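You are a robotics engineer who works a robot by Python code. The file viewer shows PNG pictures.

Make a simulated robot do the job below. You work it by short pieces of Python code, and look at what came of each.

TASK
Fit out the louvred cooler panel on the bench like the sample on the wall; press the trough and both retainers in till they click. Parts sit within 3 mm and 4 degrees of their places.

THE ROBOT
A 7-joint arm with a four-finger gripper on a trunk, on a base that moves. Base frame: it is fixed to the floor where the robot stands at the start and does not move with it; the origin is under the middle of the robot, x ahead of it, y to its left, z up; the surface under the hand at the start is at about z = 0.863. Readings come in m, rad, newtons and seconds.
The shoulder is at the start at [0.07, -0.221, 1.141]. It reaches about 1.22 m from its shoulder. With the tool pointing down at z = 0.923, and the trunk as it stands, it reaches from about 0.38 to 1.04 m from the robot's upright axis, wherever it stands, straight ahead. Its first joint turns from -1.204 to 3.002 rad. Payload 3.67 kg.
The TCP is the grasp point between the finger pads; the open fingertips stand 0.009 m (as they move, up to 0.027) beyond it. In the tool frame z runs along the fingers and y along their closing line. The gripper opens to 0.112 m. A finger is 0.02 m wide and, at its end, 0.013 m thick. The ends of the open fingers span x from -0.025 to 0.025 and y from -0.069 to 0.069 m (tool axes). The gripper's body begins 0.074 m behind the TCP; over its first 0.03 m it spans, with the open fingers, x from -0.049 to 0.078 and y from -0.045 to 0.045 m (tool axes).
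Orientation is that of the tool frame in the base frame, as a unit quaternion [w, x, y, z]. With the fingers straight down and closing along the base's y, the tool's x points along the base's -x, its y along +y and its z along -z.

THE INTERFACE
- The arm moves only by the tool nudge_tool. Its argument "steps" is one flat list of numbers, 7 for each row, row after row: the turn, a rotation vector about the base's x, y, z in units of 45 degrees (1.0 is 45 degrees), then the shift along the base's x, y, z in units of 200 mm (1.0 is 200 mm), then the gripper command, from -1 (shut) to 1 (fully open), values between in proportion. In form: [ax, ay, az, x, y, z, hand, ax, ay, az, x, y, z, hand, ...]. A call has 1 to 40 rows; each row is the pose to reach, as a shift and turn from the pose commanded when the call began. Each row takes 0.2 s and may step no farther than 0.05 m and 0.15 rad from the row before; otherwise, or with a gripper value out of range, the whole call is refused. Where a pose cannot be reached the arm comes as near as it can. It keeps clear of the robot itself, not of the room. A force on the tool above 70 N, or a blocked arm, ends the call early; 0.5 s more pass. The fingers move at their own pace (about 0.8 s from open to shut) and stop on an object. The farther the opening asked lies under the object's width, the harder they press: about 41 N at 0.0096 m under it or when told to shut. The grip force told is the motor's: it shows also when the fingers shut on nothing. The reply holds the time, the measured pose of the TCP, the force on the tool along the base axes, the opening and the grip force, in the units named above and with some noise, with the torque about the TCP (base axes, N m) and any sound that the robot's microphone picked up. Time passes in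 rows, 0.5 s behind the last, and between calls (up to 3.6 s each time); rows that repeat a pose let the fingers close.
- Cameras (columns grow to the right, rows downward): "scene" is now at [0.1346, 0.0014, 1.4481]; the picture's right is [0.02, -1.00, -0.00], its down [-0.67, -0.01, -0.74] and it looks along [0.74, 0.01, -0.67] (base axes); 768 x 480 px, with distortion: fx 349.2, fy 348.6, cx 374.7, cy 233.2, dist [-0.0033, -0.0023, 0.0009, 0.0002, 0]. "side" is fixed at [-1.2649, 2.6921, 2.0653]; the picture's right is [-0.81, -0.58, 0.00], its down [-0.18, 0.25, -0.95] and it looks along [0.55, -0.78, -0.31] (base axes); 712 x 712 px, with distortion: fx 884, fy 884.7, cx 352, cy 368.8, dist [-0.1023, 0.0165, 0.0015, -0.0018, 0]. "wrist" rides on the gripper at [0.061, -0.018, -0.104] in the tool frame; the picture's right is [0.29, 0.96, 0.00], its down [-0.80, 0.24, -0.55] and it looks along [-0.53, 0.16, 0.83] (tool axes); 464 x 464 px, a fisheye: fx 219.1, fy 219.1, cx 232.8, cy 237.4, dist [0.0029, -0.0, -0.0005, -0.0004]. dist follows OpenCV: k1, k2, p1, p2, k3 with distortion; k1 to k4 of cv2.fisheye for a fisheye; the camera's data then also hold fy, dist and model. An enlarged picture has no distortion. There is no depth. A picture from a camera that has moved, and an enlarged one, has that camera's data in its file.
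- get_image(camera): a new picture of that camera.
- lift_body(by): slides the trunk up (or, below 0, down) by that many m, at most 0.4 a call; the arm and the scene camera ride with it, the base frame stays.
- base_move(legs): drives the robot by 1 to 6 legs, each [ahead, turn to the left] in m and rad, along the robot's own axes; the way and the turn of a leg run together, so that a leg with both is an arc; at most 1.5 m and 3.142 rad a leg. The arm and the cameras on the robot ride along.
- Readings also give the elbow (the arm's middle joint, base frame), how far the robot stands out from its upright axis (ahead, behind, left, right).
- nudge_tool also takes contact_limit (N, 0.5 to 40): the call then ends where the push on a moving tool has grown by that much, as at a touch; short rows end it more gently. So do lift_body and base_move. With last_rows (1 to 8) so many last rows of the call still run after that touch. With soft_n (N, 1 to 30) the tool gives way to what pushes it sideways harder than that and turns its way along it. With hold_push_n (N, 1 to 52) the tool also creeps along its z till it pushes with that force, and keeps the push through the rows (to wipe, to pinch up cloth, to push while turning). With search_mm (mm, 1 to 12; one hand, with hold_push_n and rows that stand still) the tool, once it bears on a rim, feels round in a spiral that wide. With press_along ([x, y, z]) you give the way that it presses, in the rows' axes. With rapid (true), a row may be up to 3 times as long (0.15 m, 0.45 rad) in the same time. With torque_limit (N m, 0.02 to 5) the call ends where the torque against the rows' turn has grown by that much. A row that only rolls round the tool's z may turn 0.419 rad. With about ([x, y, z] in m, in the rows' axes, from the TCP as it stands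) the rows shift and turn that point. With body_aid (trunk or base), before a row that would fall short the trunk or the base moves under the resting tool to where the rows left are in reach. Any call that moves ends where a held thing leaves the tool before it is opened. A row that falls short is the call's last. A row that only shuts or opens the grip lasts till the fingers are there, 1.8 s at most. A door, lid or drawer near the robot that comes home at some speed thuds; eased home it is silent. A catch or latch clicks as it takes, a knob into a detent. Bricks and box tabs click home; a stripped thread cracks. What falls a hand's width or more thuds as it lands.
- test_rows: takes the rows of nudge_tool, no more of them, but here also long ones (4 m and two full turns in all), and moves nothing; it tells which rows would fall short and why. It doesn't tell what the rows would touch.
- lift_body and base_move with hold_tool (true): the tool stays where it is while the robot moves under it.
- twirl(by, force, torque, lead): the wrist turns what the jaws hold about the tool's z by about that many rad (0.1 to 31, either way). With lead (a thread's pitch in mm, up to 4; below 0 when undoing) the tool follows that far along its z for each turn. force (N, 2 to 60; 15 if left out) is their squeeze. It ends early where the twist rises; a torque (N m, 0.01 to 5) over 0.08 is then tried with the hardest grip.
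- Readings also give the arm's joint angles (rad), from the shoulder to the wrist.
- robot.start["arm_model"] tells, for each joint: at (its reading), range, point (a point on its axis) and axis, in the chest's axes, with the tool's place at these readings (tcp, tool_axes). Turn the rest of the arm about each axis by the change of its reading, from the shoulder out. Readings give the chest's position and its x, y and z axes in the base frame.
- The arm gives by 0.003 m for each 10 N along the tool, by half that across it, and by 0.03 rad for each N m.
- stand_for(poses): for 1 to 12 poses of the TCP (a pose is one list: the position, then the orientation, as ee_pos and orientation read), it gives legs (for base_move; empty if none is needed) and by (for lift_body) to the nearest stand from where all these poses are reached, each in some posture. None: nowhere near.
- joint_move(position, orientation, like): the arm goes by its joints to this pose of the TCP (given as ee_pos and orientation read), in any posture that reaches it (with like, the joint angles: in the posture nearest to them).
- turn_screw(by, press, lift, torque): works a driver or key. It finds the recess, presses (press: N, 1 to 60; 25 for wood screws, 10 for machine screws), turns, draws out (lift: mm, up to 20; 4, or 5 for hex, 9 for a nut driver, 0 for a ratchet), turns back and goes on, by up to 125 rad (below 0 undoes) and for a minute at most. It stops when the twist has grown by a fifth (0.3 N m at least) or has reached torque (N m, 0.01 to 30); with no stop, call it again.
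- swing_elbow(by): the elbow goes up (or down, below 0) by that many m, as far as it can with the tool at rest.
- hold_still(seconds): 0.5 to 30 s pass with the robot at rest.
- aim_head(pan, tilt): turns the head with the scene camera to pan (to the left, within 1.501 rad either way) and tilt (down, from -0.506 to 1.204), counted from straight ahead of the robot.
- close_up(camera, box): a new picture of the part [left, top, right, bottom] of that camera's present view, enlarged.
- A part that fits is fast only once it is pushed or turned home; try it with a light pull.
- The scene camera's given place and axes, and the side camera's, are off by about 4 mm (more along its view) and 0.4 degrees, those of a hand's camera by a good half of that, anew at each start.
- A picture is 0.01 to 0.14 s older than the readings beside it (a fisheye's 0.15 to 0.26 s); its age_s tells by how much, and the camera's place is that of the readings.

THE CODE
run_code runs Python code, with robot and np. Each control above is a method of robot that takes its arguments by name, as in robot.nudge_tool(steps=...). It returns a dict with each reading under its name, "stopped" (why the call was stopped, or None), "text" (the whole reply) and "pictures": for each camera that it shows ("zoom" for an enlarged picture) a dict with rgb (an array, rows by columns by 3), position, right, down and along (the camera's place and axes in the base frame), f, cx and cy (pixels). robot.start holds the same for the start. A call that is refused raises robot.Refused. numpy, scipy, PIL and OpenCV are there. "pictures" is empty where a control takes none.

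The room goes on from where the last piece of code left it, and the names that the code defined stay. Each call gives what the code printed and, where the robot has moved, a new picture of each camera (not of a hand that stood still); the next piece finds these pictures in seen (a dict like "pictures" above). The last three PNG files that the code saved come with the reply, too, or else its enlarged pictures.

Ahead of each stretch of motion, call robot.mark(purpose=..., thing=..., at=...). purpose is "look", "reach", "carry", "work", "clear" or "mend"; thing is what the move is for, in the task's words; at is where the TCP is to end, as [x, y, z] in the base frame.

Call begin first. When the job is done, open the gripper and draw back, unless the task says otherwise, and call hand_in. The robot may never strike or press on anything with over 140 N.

Request:
begin()

```text
The code runs in /workdir/runs/start0.
time_s: 0.0
ee_pos: [0.3308, 0.292, 1.1722]
orientation: [0.0, 0.001, 1.0, 0.0]
force: [-0.7, 0.3, 0.2]
torque: [-0.02, -0.04, -0.01]
gripper_width: 0.1121
grasp_force: 0.1
joint angles: [2.129, -0.056, 1.724, 1.936, 2.133, 1.477, -1.133]
elbow: [0.5078, -0.1576, 1.4198]
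trunk travel left (down, up): [-0.589, 0.251]
robot x, y, heading: [0.0007, -0.0008, -0.002]
stands out: [0.602, 0.28, 0.369, 0.3]
chest position: [0.0008, -0.0011, 1.1417]
chest axes: [[1.0, 0.0, -0.0002], [0.0, 1.0, 0.0001], [0.0002, -0.0001, 1.0]]
head pan, tilt: [0.017, 0.735]
at 0 s; pictures: scene, wrist, side
```

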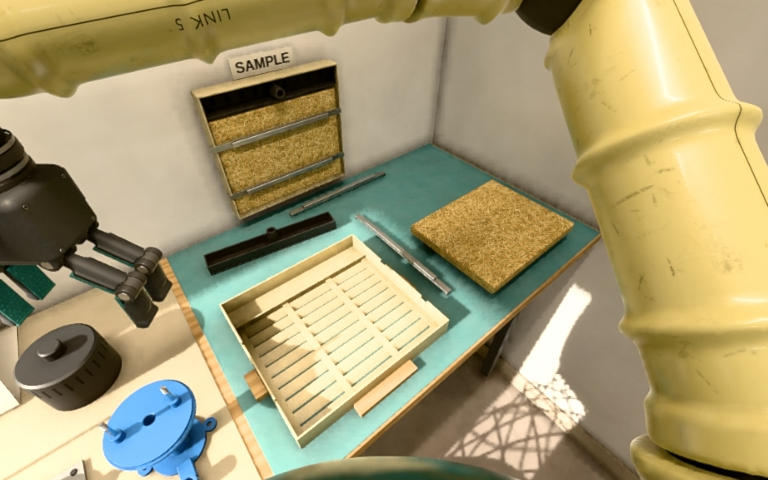

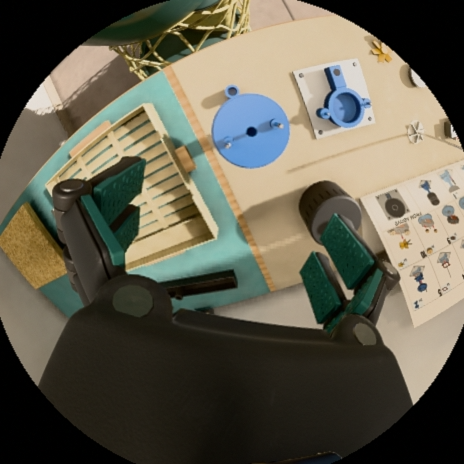

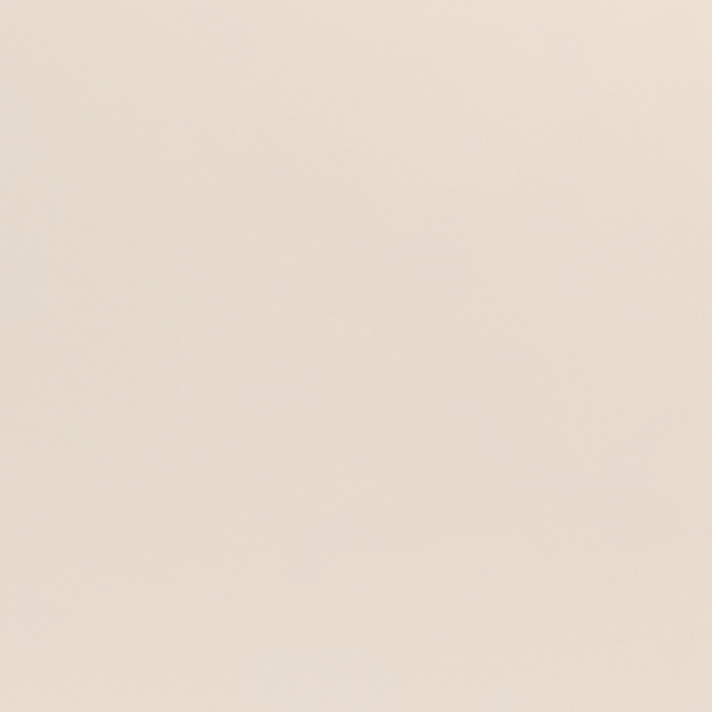

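```python
from PIL import Image
import cv2, os
print(robot.start.keys())
print(robot.start['arm_model'])
for k,v in robot.start['pictures'].items():
    print(k,{a:b for a,b in v.items() if a!='rgb'})
def save(p,name):
    Image.fromarray(np.asarray(p['rgb']).astype(np.uint8)).save(name)
Z={}
def zoom(name,box,cam='scene'):
    r=robot.close_up(camera=cam,box=box)
    p=r['pictures']['zoom']; Z[name]=p; save(p,name+'.png')
    print(name,p['rgb'].shape,{a:b for a,b in p.items() if a!='rgb'})
    return p
zoom('sample',[180,40,370,230]); zoom('panel',[210,220,460,460]); zoom('parts',[190,160,400,290])
```

```text
dict_keys(['stopped', 'text', 'time_s', 'ee_pos', 'orientation', 'force', 'torque', 'gripper_width', 'grasp_force', 'joint angles', 'elbow', 'trunk travel left (down, up)', 'robot x, y, heading', 'stands out', 'chest position', 'chest axes', 'head pan, tilt', 'pictures', 'arm_model'])
{'at': [2.12948, -0.05568, 1.72508, 1.93557, 2.13227, 1.4762, -1.13254], 'range': [[-1.15192, 2.96706], [-0.40143, 2.56563], [-2.56563, 2.56563], [0.03491, 2.51327], [-2.86234, 2.86234], [-2.00713, 2.00713], [-3.00197, 3.00197]], 'point': [[0.0698, -0.1361, 0.0001], [0.0698, -0.2214, 0.0001], [0.2019, -0.2127, 0.0827], [0.5053, -0.1564, 0.2791], [0.4678, -0.0031, 0.284], [0.3301, 0.2913, 0.2532], [0.3301, 0.2913, 0.1982]], 'axis': [[0.0, -1.0, 0.0001], [0.5302, -0.0001, -0.8478], [0.8465, 0.0557, 0.5294], [-0.5167, -0.1535, 0.8423], [-0.4218, 0.9018, -0.0944], [-0.9058, -0.4237, -0.0007], [0.0006, 0.0003, -1.0]], 'slides': [False, False, False, False, False, False, False], 'tcp': [0.3302, 0.2913, 0.0317], 'tool_axes': [[-1.0, 0.0007, -0.0006], [0.0007, 1.0, 0.0003], [0.0006, 0.0003, -1.0]]}
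scene {'position': array([1.3460e-01, 1.4000e-03, 1.4481e+00]), 'right': array([ 1.820e-02, -9.998e-01, -1.000e-04]), 'down': array([-0.6708, -0.0121, -0.7416]), 'along': array([ 0.7415,  0.0135, -0.6709]), 'f': 349.2, 'cx': 374.7, 'cy': 233.2, 'fy': 348.6, 'dist': array([-0.0033, -0.0023,  0.0009,  0.0002,  0.    ]), 'model': 'radial', 'age_s': 0.042}
wrist {'position': array([0.2706, 0.2721, 1.2761]), 'right': array([-2.882e-01,  9.576e-01, -4.000e-04]), 'down': array([0.7967, 0.24  , 0.5545]), 'along': array([ 0.5312,  0.1595, -0.8321]), 'f': 219.1, 'cx': 232.8, 'cy': 237.4, 'fy': 219.1, 'dist': array([ 0.0029, -0.    , -0.0005, -0.0004]), 'model': 'fisheye', 'age_s': 0.208}
side {'position': array([-1.2649,  2.6921,  2.0653]), 'right': array([-0.8147, -0.5799,  0.    ]), 'down': array([-0.1777,  0.2496, -0.9519]), 'along': array([ 0.5521, -0.7755, -0.3064]), 'f': 884.0, 'cx': 352.0, 'cy': 368.8, 'fy': 884.7, 'dist': array([-0.1023,  0.0165,  0.0015, -0.0018,  0.    ]), 'model': 'radial', 'age_s': 0.053}
sample (480, 768, 3) {'position': array([1.3460e-01, 1.4000e-03, 1.4481e+00]), 'right': array([ 1.820e-02, -9.998e-01, -1.000e-04]), 'down': array([-0.6708, -0.0121, -0.7416]), 'along': array([ 0.7415,  0.0135, -0.6709]), 'f': 876.0, 'cx': 635.0, 'cy': 487.8, 'age_s': 0.042}
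panel (480, 768, 3) {'position': array([1.3460e-01, 1.4000e-03, 1.4481e+00]), 'right': array([ 1.820e-02, -9.998e-01, -1.000e-04]), 'down': array([-0.6708, -0.0121, -0.7416]), 'along': array([ 0.7415,  0.0135, -0.6709]), 'f': 696.1, 'cx': 463.4, 'cy': 26.5, 'age_s': 0.042}
parts (480, 768, 3) {'position': array([1.3460e-01, 1.4000e-03, 1.4481e+00]), 'right': array([ 1.820e-02, -9.998e-01, -1.000e-04]), 'down': array([-0.6708, -0.0121, -0.7416]), 'along': array([ 0.7415,  0.0135, -0.6709]), 'f': 1274.4, 'cx': 675.4, 'cy': 270.3, 'age_s': 0.042}
at 0 s; pictures: sample.png, panel.png, parts.png
```

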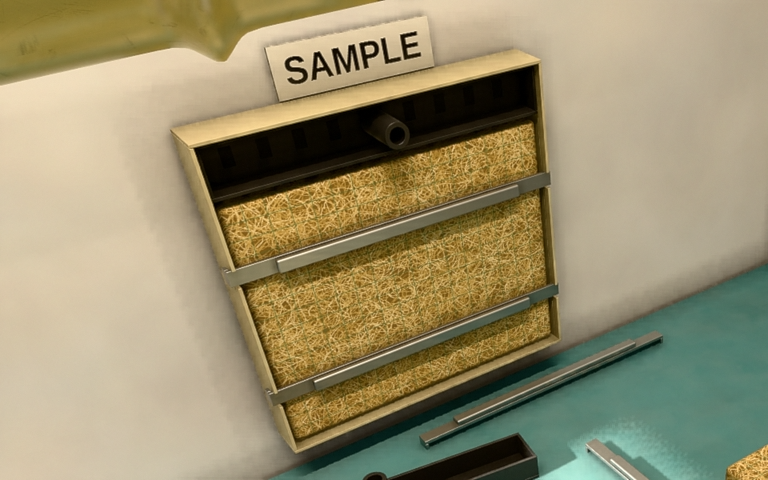

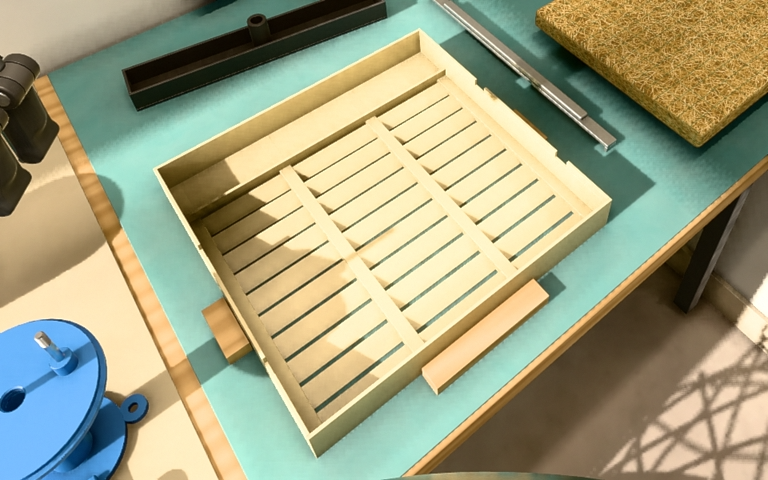

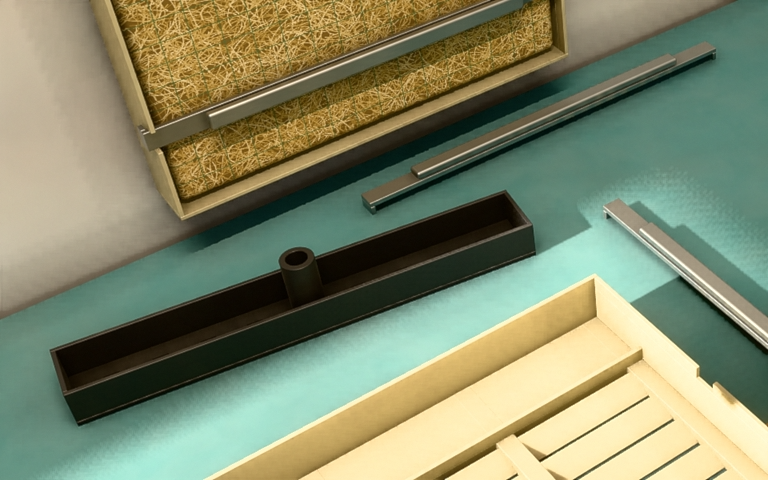

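```python
def zoom(name,box,cam='scene',gamma=1.0,pr=False):
    r=robot.close_up(camera=cam,box=box)
    p=r['pictures']['zoom']; Z[name]=p
    im=(255*(p['rgb']/255.)**gamma).astype(np.uint8)
    Image.fromarray(im).save(name+'.png')
    if pr: print(name,p['rgb'].shape,{a:b for a,b in p.items() if a!='rgb'})
    return p
zoom('s1',[190,70,290,133],gamma=0.6); zoom('s2',[260,55,360,118],gamma=0.6); zoom('s3',[195,135,275,215],gamma=0.8)
```

```text
at 0 s; pictures: s1.png, s2.png, s3.png
```

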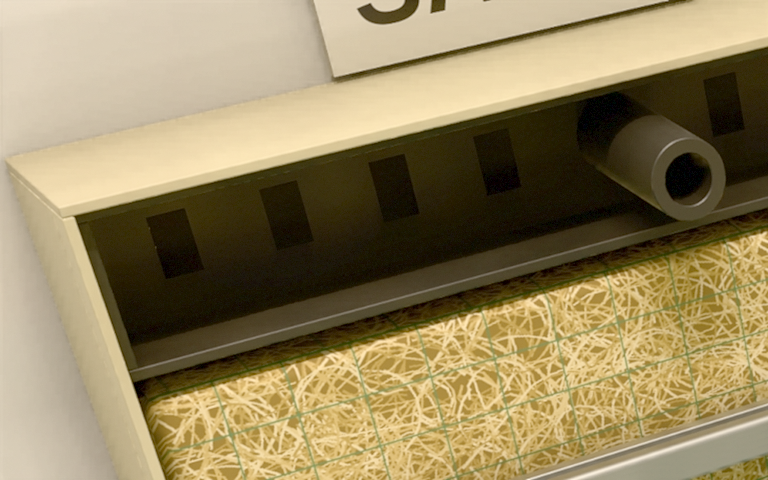

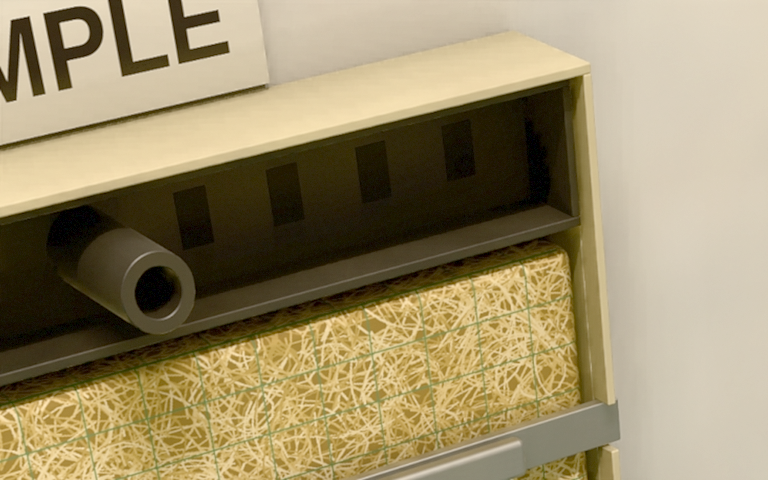

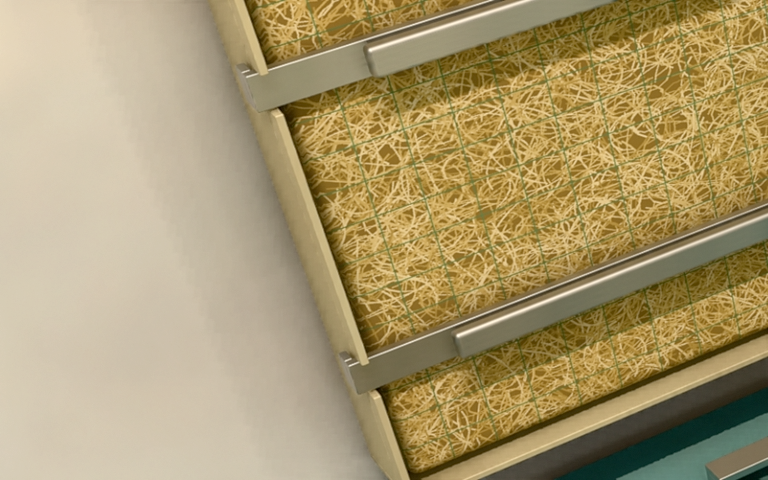

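```python
zoom('t1',[198,205,342,285],gamma=0.55); zoom('r1',[285,165,395,225],gamma=0.8); zoom('r2',[345,205,465,300],gamma=0.9)
```

```text
at 0 s; pictures: t1.png, r1.png, r2.png
```

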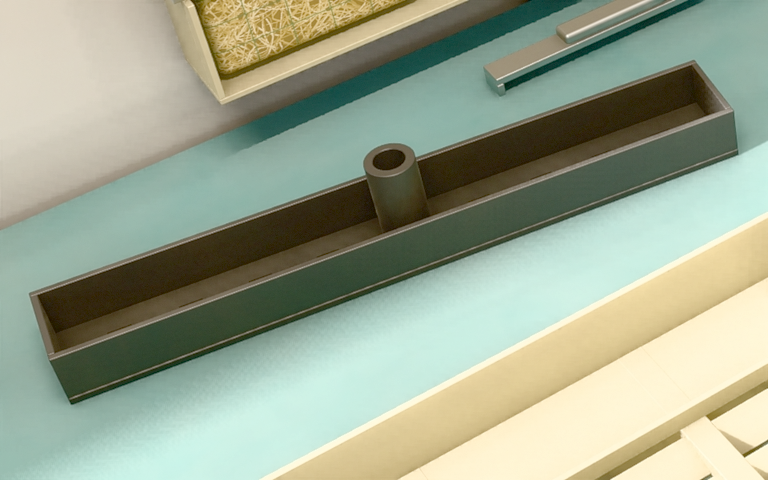

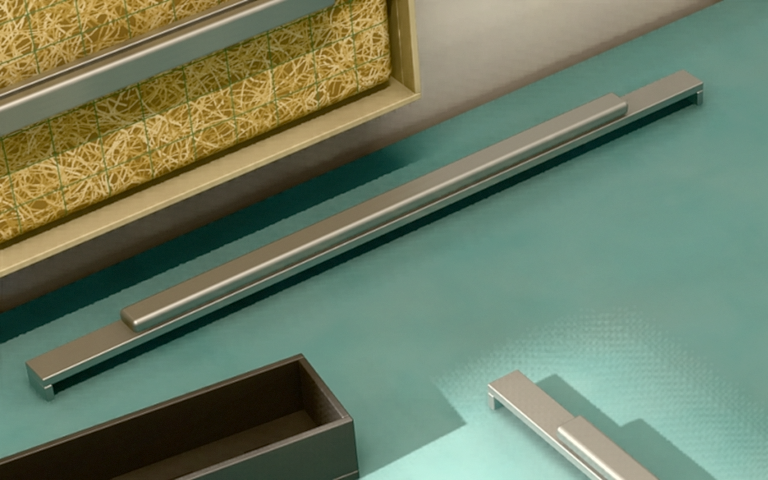

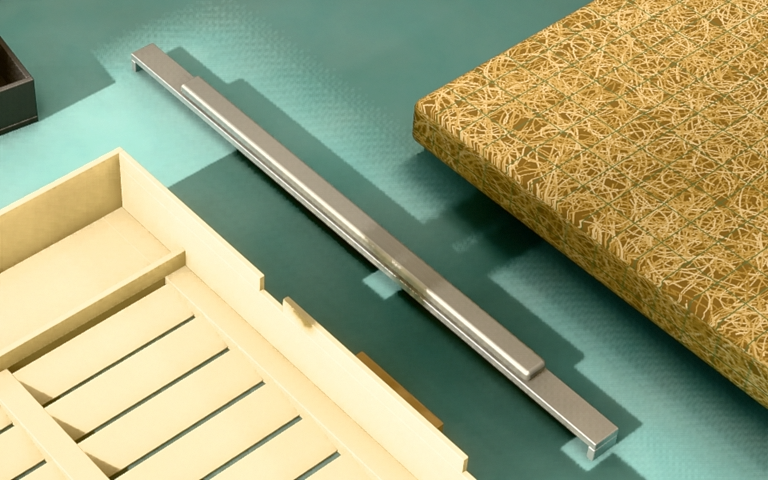

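```python
zoom('p1',[335,228,465,335],gamma=1.2); zoom('p2',[212,290,342,455],gamma=1.2); zoom('pad',[400,170,590,300],gamma=0.9)
```

```text
at 0 s; pictures: p1.png, p2.png, pad.png
```

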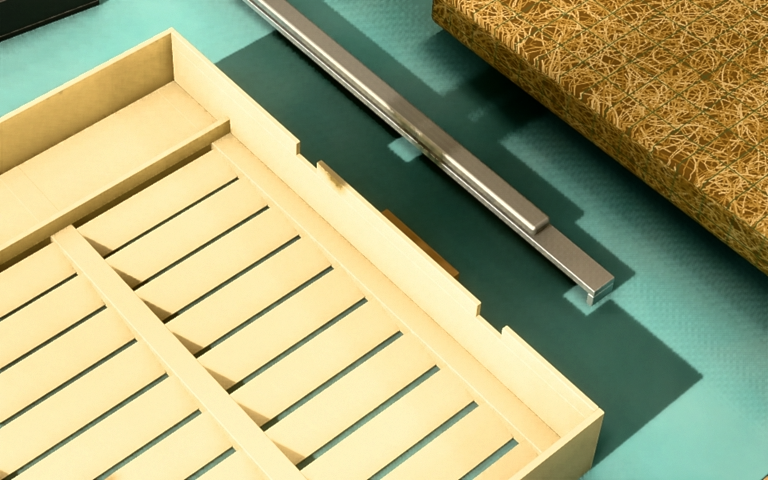

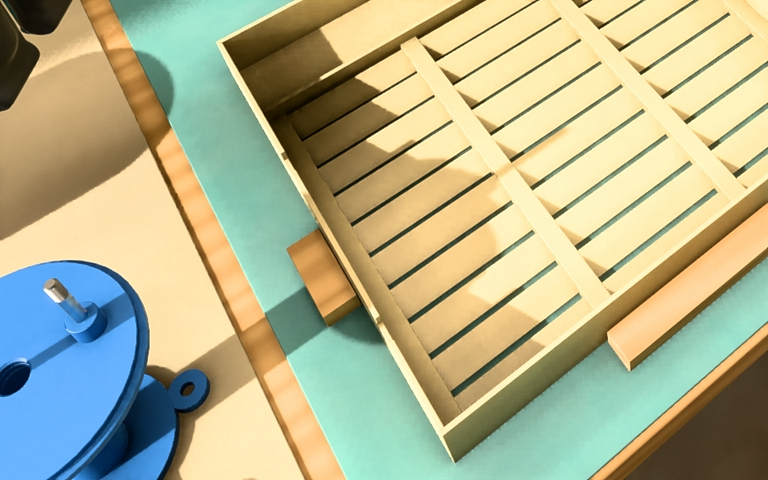

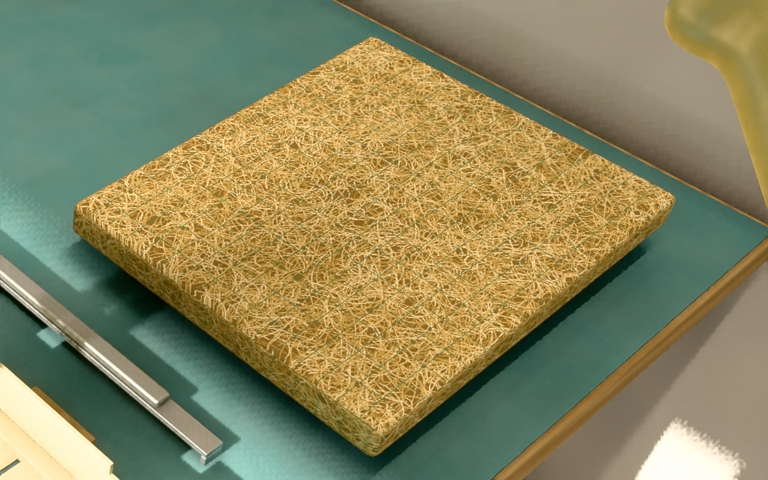

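```python
def ray(p,u,v):
    f=p['f']; fy=p.get('fy',f)
    if 'dist' in p and p.get('model')=='fisheye':
        K=np.array([[f,0,p['cx']],[0,fy,p['cy']],[0,0,1.]])
        xd=(u-p['cx'])/f; yd=(v-p['cy'])/fy
        td=np.hypot(xd,yd); th=td; k=p['dist']
        for _ in range(20):
            th=td/(1+k[0]*th**2+k[1]*th**4+k[2]*th**6+k[3]*th**8)
        s=np.sin(th)/max(td,1e-9)
        d=np.array([xd*s,yd*s,np.cos(th)])
    elif 'dist' in p:
        K=np.array([[f,0,p['cx']],[0,fy,p['cy']],[0,0,1.]])
        q=cv2.undistortPoints(np.array([[[u,v]]],float),K,np.array(p['dist']))[0,0]
        d=np.array([q[0],q[1],1])
    else:
        d=np.array([(u-p['cx'])/f,(v-p['cy'])/fy,1])
    w=d[0]*np.array(p['right'])+d[1]*np.array(p['down'])+d[2]*np.array(p['along'])
    return np.array(p['position']),w/np.linalg.norm(w)
def bp(p,u,v,z):
    o,d=ray(p,u,v); return o+d*(z-o[2])/d[2]
def proj(p,X):
    X=np.atleast_2d(X)-np.array(p['position'])
    c=np.stack([X@np.array(p['right']),X@np.array(p['down']),X@np.array(p['along'])],1)
    f=p['f']; fy=p.get('fy',f)
    if p.get('model')=='fisheye':
        r=np.hypot(c[:,0],c[:,1]); th=np.arctan2(r,c[:,2]); k=p['dist']
        td=th*(1+k[0]*th**2+k[1]*th**4+k[2]*th**6+k[3]*th**8)
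        x=c[:,0]/r*td; y=c[:,1]/r*td
    else:
        x=c[:,0]/c[:,2]; y=c[:,1]/c[:,2]
        if 'dist' in p:
            k1,k2,p1,p2,k3=p['dist']; r2=x*x+y*y; g=1+k1*r2+k2*r2**2+k3*r2**3
            x,y=x*g+2*p1*x*y+p2*(r2+2*x*x), y*g+p1*(r2+2*y*y)+2*p2*x*y
    return np.stack([x*f+p['cx'],y*fy+p['cy']],1)
np.set_printoptions(precision=4,suppress=True,linewidth=150)
S0=robot.start['pictures']['scene']; W0=robot.start['pictures']['wrist']
zt=0.863
def height(p,base,top,z0):
    B=bp(p,*base,z0); o,d=ray(p,*top)
    t=np.dot(B[:2]-o[:2],d[:2])/np.dot(d[:2],d[:2]); P=o+t*d
    return B,P
print('panel near-left',height(Z['p2'],(456,462),(443,432),zt))
print('panel near-right',height(Z['panel'],(607,224),(611,200),zt))
print('trough',height(Z['t1'],(72,404),(50,358),zt),height(Z['t1'],(738,153),(734,110),zt))
for n,uv in dict(nl=(309,435),nr=(611,200),fr=(420,29),fl=(154,169)).items(): print(n,bp(Z['panel'],*uv,zt+0.045))
for uv in [(433,143),(600,235),(165,257),(270,470),(350,457)]: print('bench',bp(S0,*uv,zt))
for uv in [(75,205),(372,36),(676,196),(376,432)]: print('pad',bp(Z['pad'],*uv,zt+0.05))
zoom('pad1',[400,215,464,270],gamma=0.55); zoom('pad2',[465,260,540,310],gamma=0.55); zoom('pad3',[525,210,600,265],gamma=0.55)
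```

```text
panel near-left (array([0.3014, 0.1128, 0.863 ]), array([0.3014, 0.1128, 0.9074]))
panel near-right (array([ 0.503 , -0.1288,  0.863 ]), array([ 0.5036, -0.1272,  0.902 ]))
trough (array([0.6351, 0.3702, 0.863 ]), array([0.6351, 0.3702, 0.8911])) (array([0.7968, 0.1105, 0.863 ]), array([0.7968, 0.1104, 0.8897]))
nl [0.3025 0.1128 0.908 ]
nr [ 0.4995 -0.1258  0.908 ]
fr [0.7263 0.0622 0.908 ]
fl [0.5259 0.3004 0.908 ]
bench [ 1.2567 -0.1824  0.863 ]
bench [ 0.7852 -0.5473  0.863 ]
bench [0.6902 0.4996 0.863 ]
bench [0.2741 0.1536 0.863 ]
bench [0.2925 0.0405 0.863 ]
pad [ 0.7548 -0.0729  0.913 ]
pad [ 0.9521 -0.3063  0.913 ]
pad [ 0.7706 -0.4587  0.913 ]
pad [ 0.5735 -0.2215  0.913 ]
at 0 s; pictures: pad1.png, pad2.png, pad3.png
```

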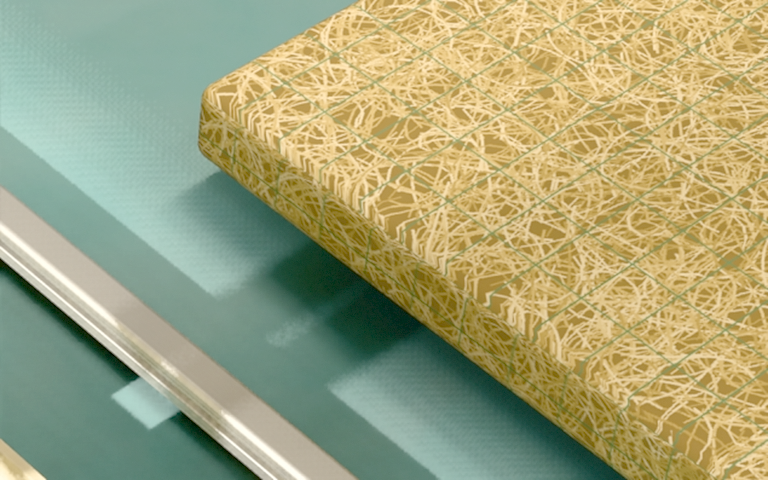

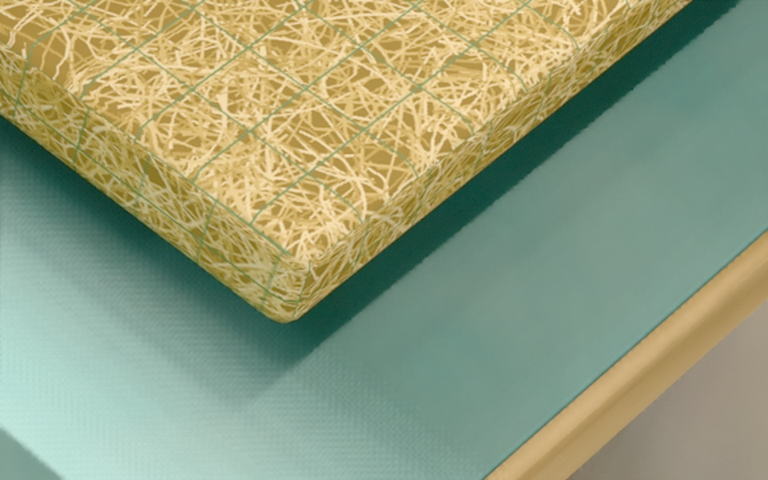

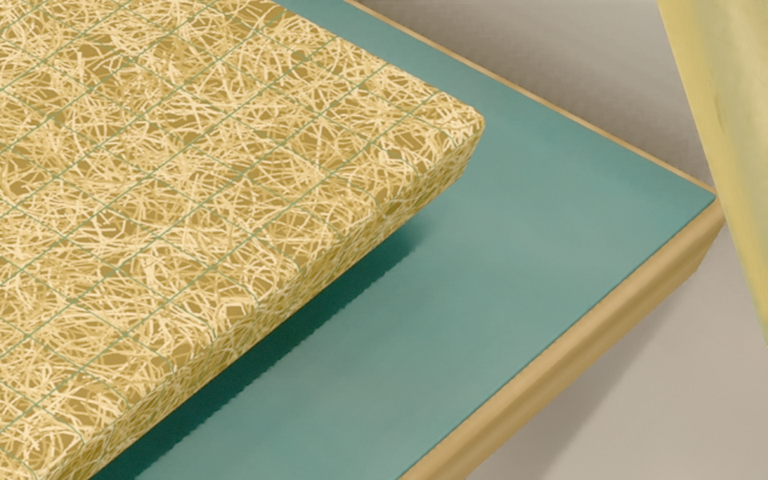

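```python
zoom('w_a',[130,90,250,260],cam='wrist',pr=True); zoom('w_b',[0,180,110,300],cam='wrist',gamma=0.7,pr=True); zoom('w_c',[60,0,270,130],cam='wrist',gamma=0.7,pr=True)
```

```text
w_a (464, 464, 3) {'position': array([0.2706, 0.2721, 1.2761]), 'right': array([-0.2882,  0.9576, -0.0004]), 'down': array([0.7967, 0.24  , 0.5545]), 'along': array([ 0.5312,  0.1595, -0.8321]), 'f': 469.4, 'cx': 353.5, 'cy': 411.3, 'age_s': 0.208}
w_b (464, 464, 3) {'position': array([0.2706, 0.2721, 1.2761]), 'right': array([-0.2882,  0.9576, -0.0004]), 'down': array([0.7967, 0.24  , 0.5545]), 'along': array([ 0.5312,  0.1595, -0.8321]), 'f': 367.5, 'cx': 694.2, 'cy': 223.3, 'age_s': 0.208}
w_c (464, 464, 3) {'position': array([0.2706, 0.2721, 1.2761]), 'right': array([-0.2882,  0.9576, -0.0004]), 'down': array([0.7967, 0.24  , 0.5545]), 'along': array([ 0.5312,  0.1595, -0.8321]), 'f': 189.8, 'cx': 406.8, 'cy': 406.8, 'age_s': 0.208}
at 0 s; pictures: w_a.png, w_b.png, w_c.png
```

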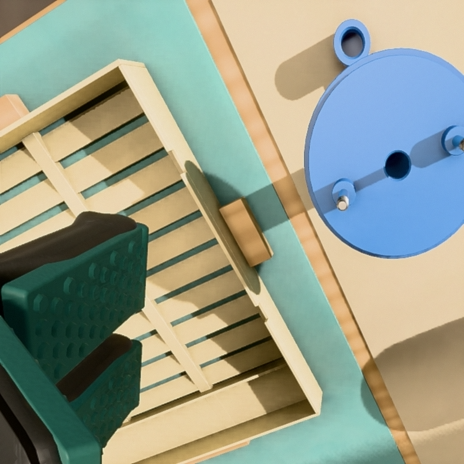

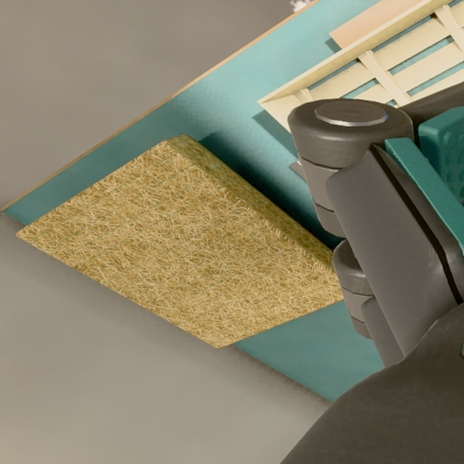

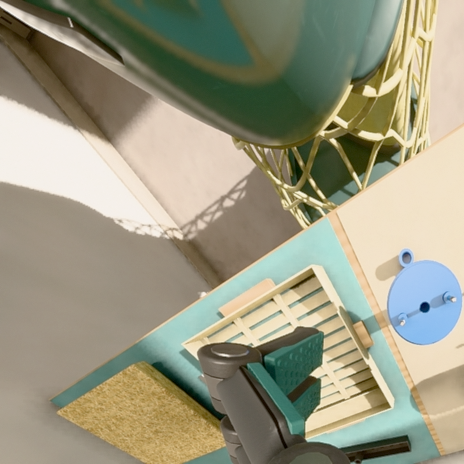

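```python
def tri(obs):
    A=np.zeros((3,3));b=np.zeros(3);R=[]
    for p,u,v in obs:
        o,d=ray(p,u,v);M=np.eye(3)-np.outer(d,d);A+=M;b+=M@o;R.append((o,M))
    X=np.linalg.solve(A,b)
    return X,np.array([np.linalg.norm(M@(X-o)) for o,M in R])
print('nl top',tri([(Z['p2'],443,432),(Z['w_a'],119,59)]))
print('nl bot',tri([(Z['p2'],456,462),(Z['w_a'],143.5,63)]))
print('fl top',tri([(Z['p2'],217,42),(Z['w_a'],320,415)]))
print('nr top',tri([(Z['p1'],604,412),(Z['w_b'],258,101)]))
print('pad nl',tri([(Z['pad'],376,432),(Z['w_b'],164,141)]))
print('pad nr',tri([(Z['pad'],676,196),(Z['w_b'],15,234)]))
print('pad fr',tri([(Z['pad'],372,36),(Z['w_b'],217,349)]))
print('bench nr',tri([(Z['pad3'],722,192),(Z['w_b'],0,211)]))
def multi(name,items,cols=3,size=None):
    ims=[np.array(Image.open(i+'.png')) for i in items]
    h,w=ims[0].shape[:2]
    rows=(len(ims)+cols-1)//cols
    out=np.zeros((rows*h,cols*w,3),np.uint8)
    for i,im in enumerate(ims): out[i//cols*h:i//cols*h+im.shape[0],i%cols*w:i%cols*w+im.shape[1]]=im
    Image.fromarray(out).save(name+'.png')
def mosaic(box,cam='scene',scale=5.0):
    # stitched undistorted high-res picture from close-ups (nothing moves)
    tiles=[]
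    tw,th=(120,75) if cam=='scene' else (72,72)
    nx=int(np.ceil((box[2]-box[0])/(tw*0.92))); ny=int(np.ceil((box[3]-box[1])/(th*0.92)))
    for y in np.linspace(box[1],max(box[1],box[3]-th),ny):
        for x in np.linspace(box[0],max(box[0],box[2]-tw),nx):
            tiles.append(robot.close_up(camera=cam,box=[int(x),int(y),int(x)+tw,int(y)+th])['pictures']['zoom'])
    f0,cx0,cy0=349.2,374.7,233.2
    f=f0*scale; W=int((box[2]-box[0])*scale); H=int((box[3]-box[1])*scale)
    P=dict(position=np.mean([t['position'] for t in tiles],0),right=np.mean([t['right'] for t in tiles],0),down=np.mean([t['down'] for t in tiles],0),along=np.mean([t['along'] for t in tiles],0),f=f,cx=(cx0-box[0])*scale,cy=(cy0-box[1])*scale)
    acc=np.zeros((H,W,3),np.float32);wt=np.zeros((H,W),np.float32)
    for t in tiles:
        s=f/t['f']; M=np.array([[s,0,P['cx']-s*t['cx']],[0,s,P['cy']-s*t['cy']]])
        h,w=t['rgb'].shape[:2]
        wg=np.outer(np.minimum(np.arange(h),np.arange(h)[::-1]).clip(0,20),np.minimum(np.arange(w),np.arange(w)[::-1]).clip(0,20)).astype(np.float32)
        acc+=cv2.warpAffine(t['rgb'].astype(np.float32)*wg[...,None],M,(W,H)); wt+=cv2.warpAffine(wg,M,(W,H))
    P['rgb']=(acc/np.maximum(wt,1e-6)[...,None]).clip(0,255).astype(np.uint8)
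    return P
import time
t=time.time(); M0=mosaic([180,50,610,460]); print(time.time()-t, M0['rgb'].shape)
save(M0,'M0.png')
```

```text
nl top (array([0.2995, 0.1172, 0.8952]), array([0.0058, 0.0058]))
nl bot (array([0.2993, 0.1169, 0.8514]), array([0.0056, 0.0056]))
fl top (array([0.5432, 0.3167, 0.8783]), array([0.0037, 0.0037]))
nr top (array([ 0.5049, -0.1291,  0.8932]), array([0.0044, 0.0044]))
pad nl (array([ 0.5716, -0.2221,  0.9087]), array([0.0043, 0.0043]))
pad nr (array([ 0.772 , -0.4624,  0.9058]), array([0.0046, 0.0046]))
pad fr (array([ 0.9573, -0.3097,  0.9056]), array([0.0034, 0.0034]))
bench nr (array([ 0.8038, -0.5647,  0.8503]), array([0.0048, 0.0048]))
11.026556253433228 (2050, 2150, 3)
at 0 s; pictures: none, as the robot has not moved
```

View /workdir/runs/start0/M0.png

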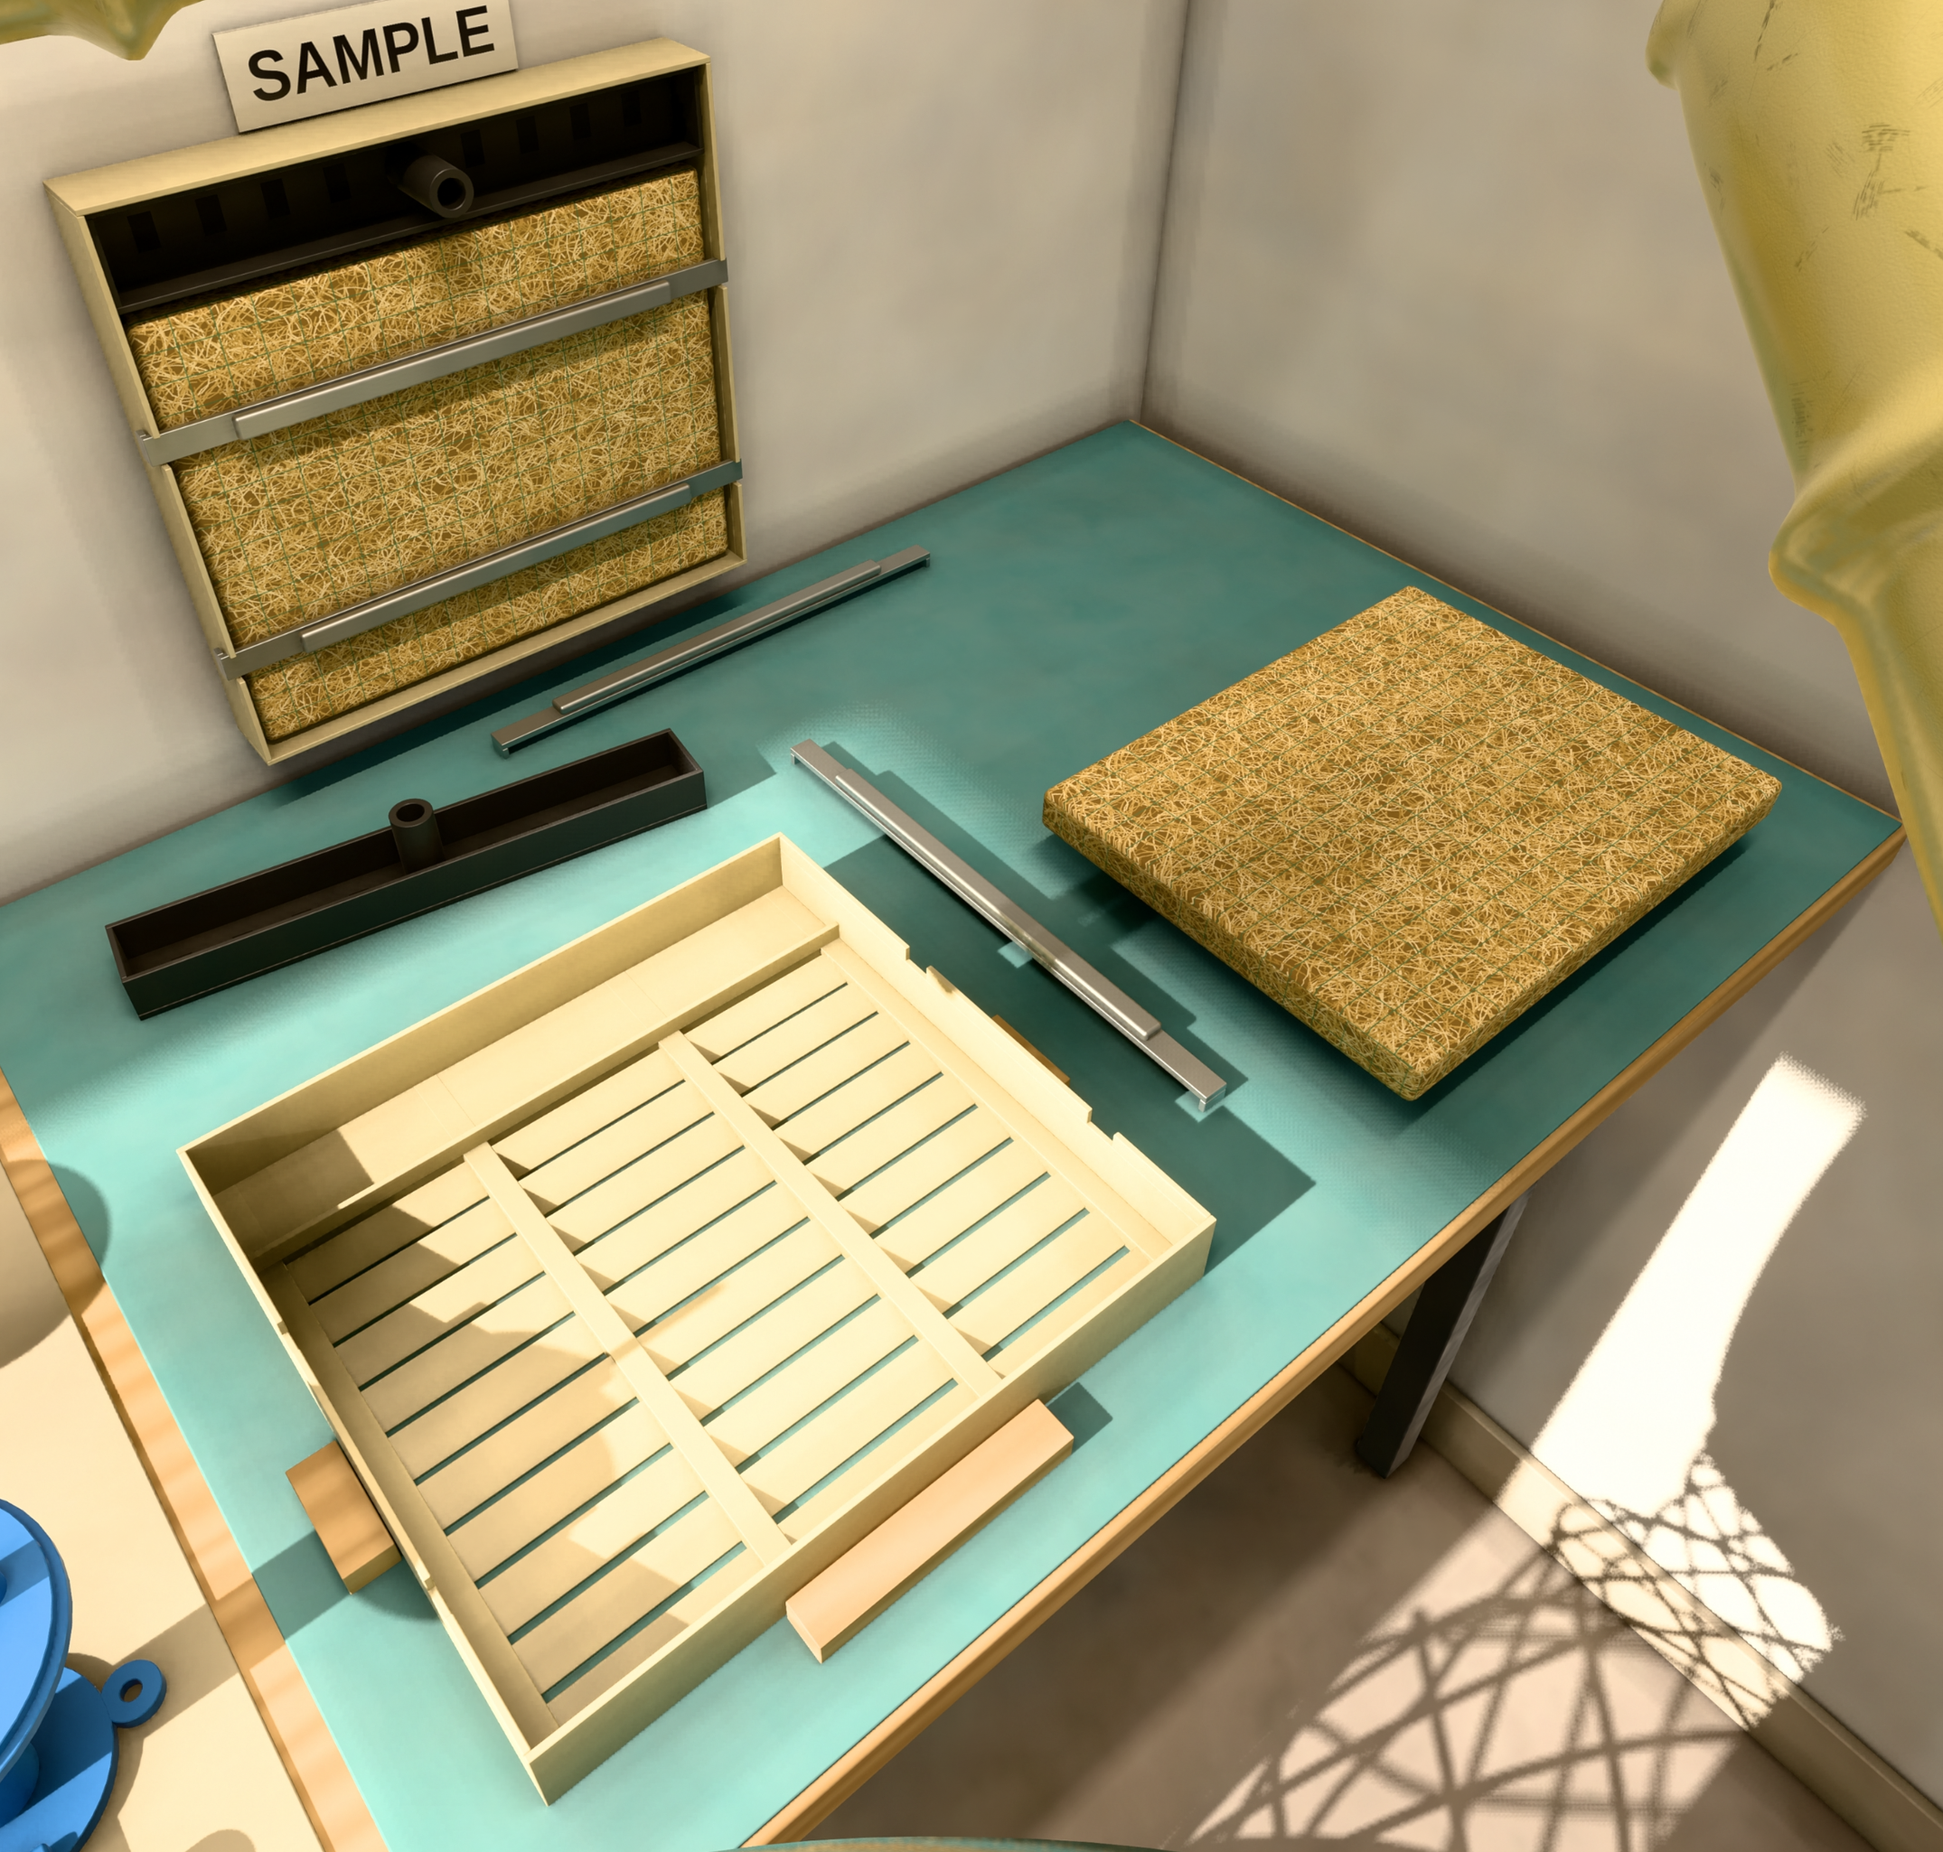

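```python
def patches(p,pts,name,half=30,k=4,cols=4,gamma=1.0):
    ims=[]
    for n,(u,v) in pts.items():
        M=np.array([[k,0,half*k-k*u],[0,k,half*k-k*v]],float)
        im=cv2.warpAffine(p['rgb'],M,(2*half*k,2*half*k),flags=cv2.INTER_CUBIC)
        im=(255*(im/255.)**gamma).astype(np.uint8)
        c=half*k
        for a,b in [((c-14,c),(c-4,c)),((c+4,c),(c+14,c)),((c,c-14),(c,c-4)),((c,c+4),(c,c+14))]: cv2.line(im,a,b,(255,0,0),1)
        cv2.putText(im,str(n),(3,14),cv2.FONT_HERSHEY_SIMPLEX,0.5,(255,0,255),1)
        im[0,:]=0;im[:,0]=0
        ims.append(im)
    while len(ims)%cols: ims.append(np.zeros_like(ims[0]))
    Image.fromarray(np.vstack([np.hstack(ims[i:i+cols]) for i in range(0,len(ims),cols)])).save(name+'.png')
k=2150/1968
PP={n:(u*k,v*k) for n,(u,v) in dict(nl=(536,1783),nr=(1232,1236),fr=(791,843),fl=(179,1166),nlb=(556,1829),nrb=(1222,1287),frfloor=(792,896),div=(849,938),
 n1a=(917,961),n1b=(939,981),n2a=(1101,1124),n2b=(1127,1151),l1a=(281,1340),l1b=(300,1370),l2a=(426,1596),l2b=(449,1634)).items()}
patches(M0,PP,'pp',gamma=1.6)
```

```text
at 0 s; pictures: pp.png
```

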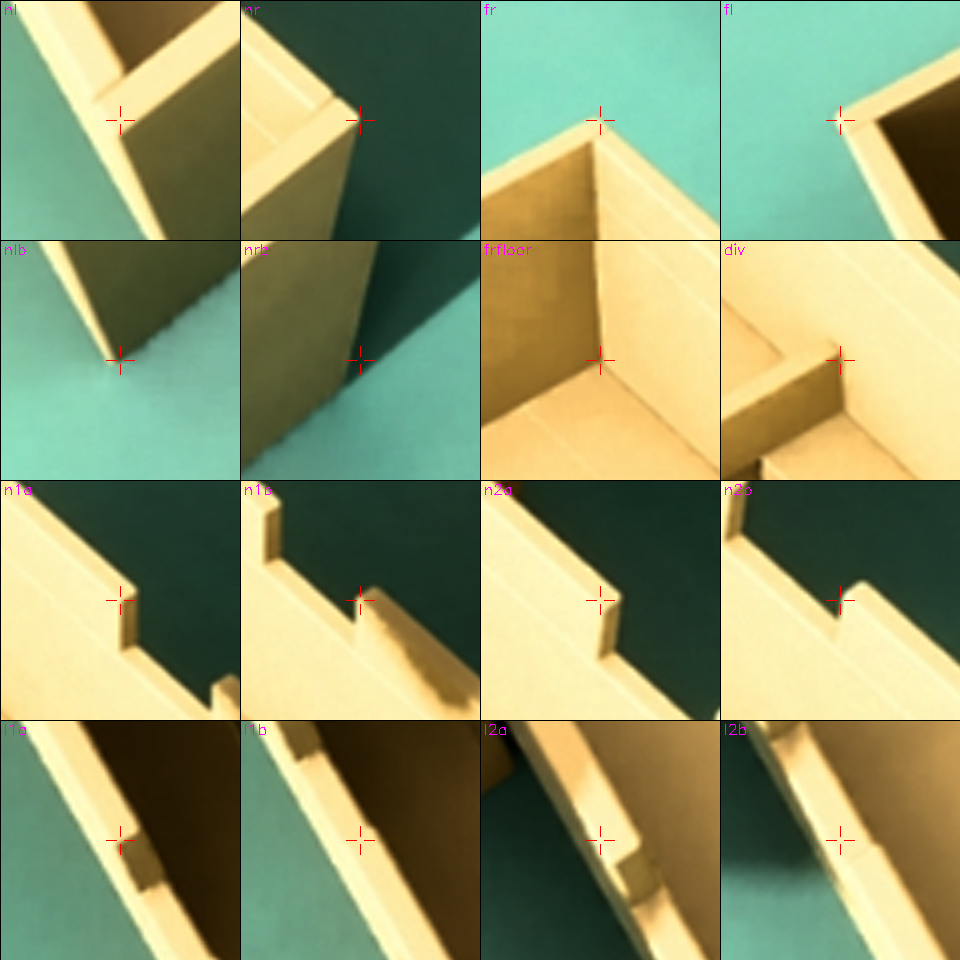

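```python
from scipy.optimize import least_squares
from scipy.spatial.transform import Rotation as Rot
def pick(pts,name,x,y,half=30,k=4):
    u,v=pts[name]; S=2*half*k
    return (u+((x%S)-half*k)/k, v+((y%S)-half*k)/k)
O0=dict(nl=pick(PP,'nl',118,136),nr=pick(PP,'nr',361,117),fr=pick(PP,'fr',597,120),fl=pick(PP,'fl',833,119),nlb=pick(PP,'nlb',118,365),nrb=pick(PP,'nrb',342,393),
 fri=pick(PP,'fr',592,139),fli=pick(PP,'fl',876,123),nli=pick(PP,'nl',126,76),
 frfloor=pick(PP,'frfloor',603,362),divn=pick(PP,'div',840,352),divf=pick(PP,'div',826,339),divb=pick(PP,'div',846,411),
 n1a=pick(PP,'n1a',137,589),n1ai=pick(PP,'n1a',122,598),n1aib=pick(PP,'n1a',122,651),n1b=pick(PP,'n1b',374,586),
 n2a=pick(PP,'n2a',622,595),n2ai=pick(PP,'n2a',606,608),n2aib=pick(PP,'n2a',600,660),n2b=pick(PP,'n2b',862,579),
 l1ai=pick(PP,'l1a',139,832),l1a=pick(PP,'l1a',118,845),l1ab=pick(PP,'l1a',143,893),l2ai=pick(PP,'l2a',640,847),l2a=pick(PP,'l2a',614,865),l2ab=pick(PP,'l2a',636,910),l2bi=pick(PP,'l2b',877,843))
def panel_pts(W,L,H,t,y1,y2,nw,nd,zf,yd,td,zd,zs):
    a=W/2;b=L/2
    return dict(nl=(-a,-b,H),nr=(a,-b,H),fr=(a,b,H),fl=(-a,b,H),nlb=(-a,-b,0),nrb=(a,-b,0),flb=(-a,b,0),frb=(a,b,0),fri=(a-t,b-t,H),fli=(-a+t,b-t,H),nli=(-a+t,-b+t,H),nri=(a-t,-b+t,H),
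      frfloor=(a-t,b-t,zf),flfloor=(-a+t,b-t,zf),divn=(a-t,yd,zd),divf=(a-t,yd+td,zd),divb=(a-t,yd,zs),
      n1a=(a,y1+nw/2,H),n1ai=(a-t,y1+nw/2,H),n1aib=(a-t,y1+nw/2,H-nd),n1b=(a,y1-nw/2,H),n1bi=(a-t,y1-nw/2,H),
      n2a=(a,y2+nw/2,H),n2ai=(a-t,y2+nw/2,H),n2aib=(a-t,y2+nw/2,H-nd),n2b=(a,y2-nw/2,H),n2bi=(a-t,y2-nw/2,H),
      l1ai=(-a+t,y1+nw/2,H),l1a=(-a,y1+nw/2,H),l1ab=(-a,y1+nw/2,H-nd),l1b=(-a,y1-nw/2,H),l1bi=(-a+t,y1-nw/2,H),l2ai=(-a+t,y2+nw/2,H),l2a=(-a,y2+nw/2,H),l2ab=(-a,y2+nw/2,H-nd),l2bi=(-a+t,y2-nw/2,H),l2b=(-a,y2-nw/2,H))
def Rz(a): return Rot.from_rotvec([0,0,a]).as_matrix()
def adj(p,rv,dt=(0,0,0)):
    # correction in the camera's own axes
    C=np.stack([p['right'],p['down'],p['along']],1)
    U,_,Vt=np.linalg.svd(C); C=U@Vt
    C2=C@Rot.from_rotvec(rv).as_matrix()
    q=dict(p); q['right'],q['down'],q['along']=C2[:,0],C2[:,1],C2[:,2]; q['position']=np.array(p['position'])+C@np.array(dt)
    return q
def res(x):
    P=panel_pts(*x[3:16]); cam=adj(M0,x[16:19])
    X=np.array([P[n] for n in O0])@Rz(x[2]).T+[x[0],x[1],0.863]
    return np.r_[(proj(cam,X)-np.array(list(O0.values()))).ravel(),x[16:19]/0.007]
x0=np.r_[0.51,0.087,np.radians(-50.2),0.31,0.292,0.042,0.003,0.05,-0.08,0.02,0.006,0.003,0.1,0.003,0.02,0.012,0,0,0]
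r=least_squares(res,x0); print(np.degrees(r.x[2]),r.x[:2],dict(zip('W,L,H,t,y1,y2,nw,nd,zf,yd,td,zd,zs'.split(','),np.round(r.x[3:16]*1000,1))),np.degrees(r.x[16:]),np.abs(r.fun).max(),np.std(r.fun))
xp0=r.x
QQ={n:(u*k,v*k) for n,(u,v) in dict(t_fl=(107,938),t_nl=(125,995),t_nlb=(143,1034),t_fr=(680,738),t_nr=(714,780),t_nrb=(717,818),t_sp=(415,824),
 a_l=(508,752),a_r=(936,562),a_ribl=(566,716),a_ribr=(886,573),b_f=(812,760),b_n=(1228,1110),b_ribf=(853,788),b_ribn=(1163,1043),
 p_fl=(1058,812),p_fr=(1428,594),p_nr=(1803,800),p_nl=(1432,1098),bench=(1920,835)).items()}
patches(M0,QQ,'qq',gamma=0.7)
```

```text
-50.202144398144895 [0.5122 0.0917] {'W': np.float64(312.4), 'L': np.float64(296.0), 'H': np.float64(42.8), 't': np.float64(2.4), 'y1': np.float64(37.3), 'y2': np.float64(-85.2), 'nw': np.float64(15.3), 'nd': np.float64(8.0), 'zf': np.float64(8.2), 'yd': np.float64(97.5), 'td': np.float64(2.8), 'zd': np.float64(17.3), 'zs': np.float64(7.7)} [-0.2067 -0.2587  0.2859] 1.5356257152018884 0.48752800377862293
at 0 s; pictures: qq.png
```

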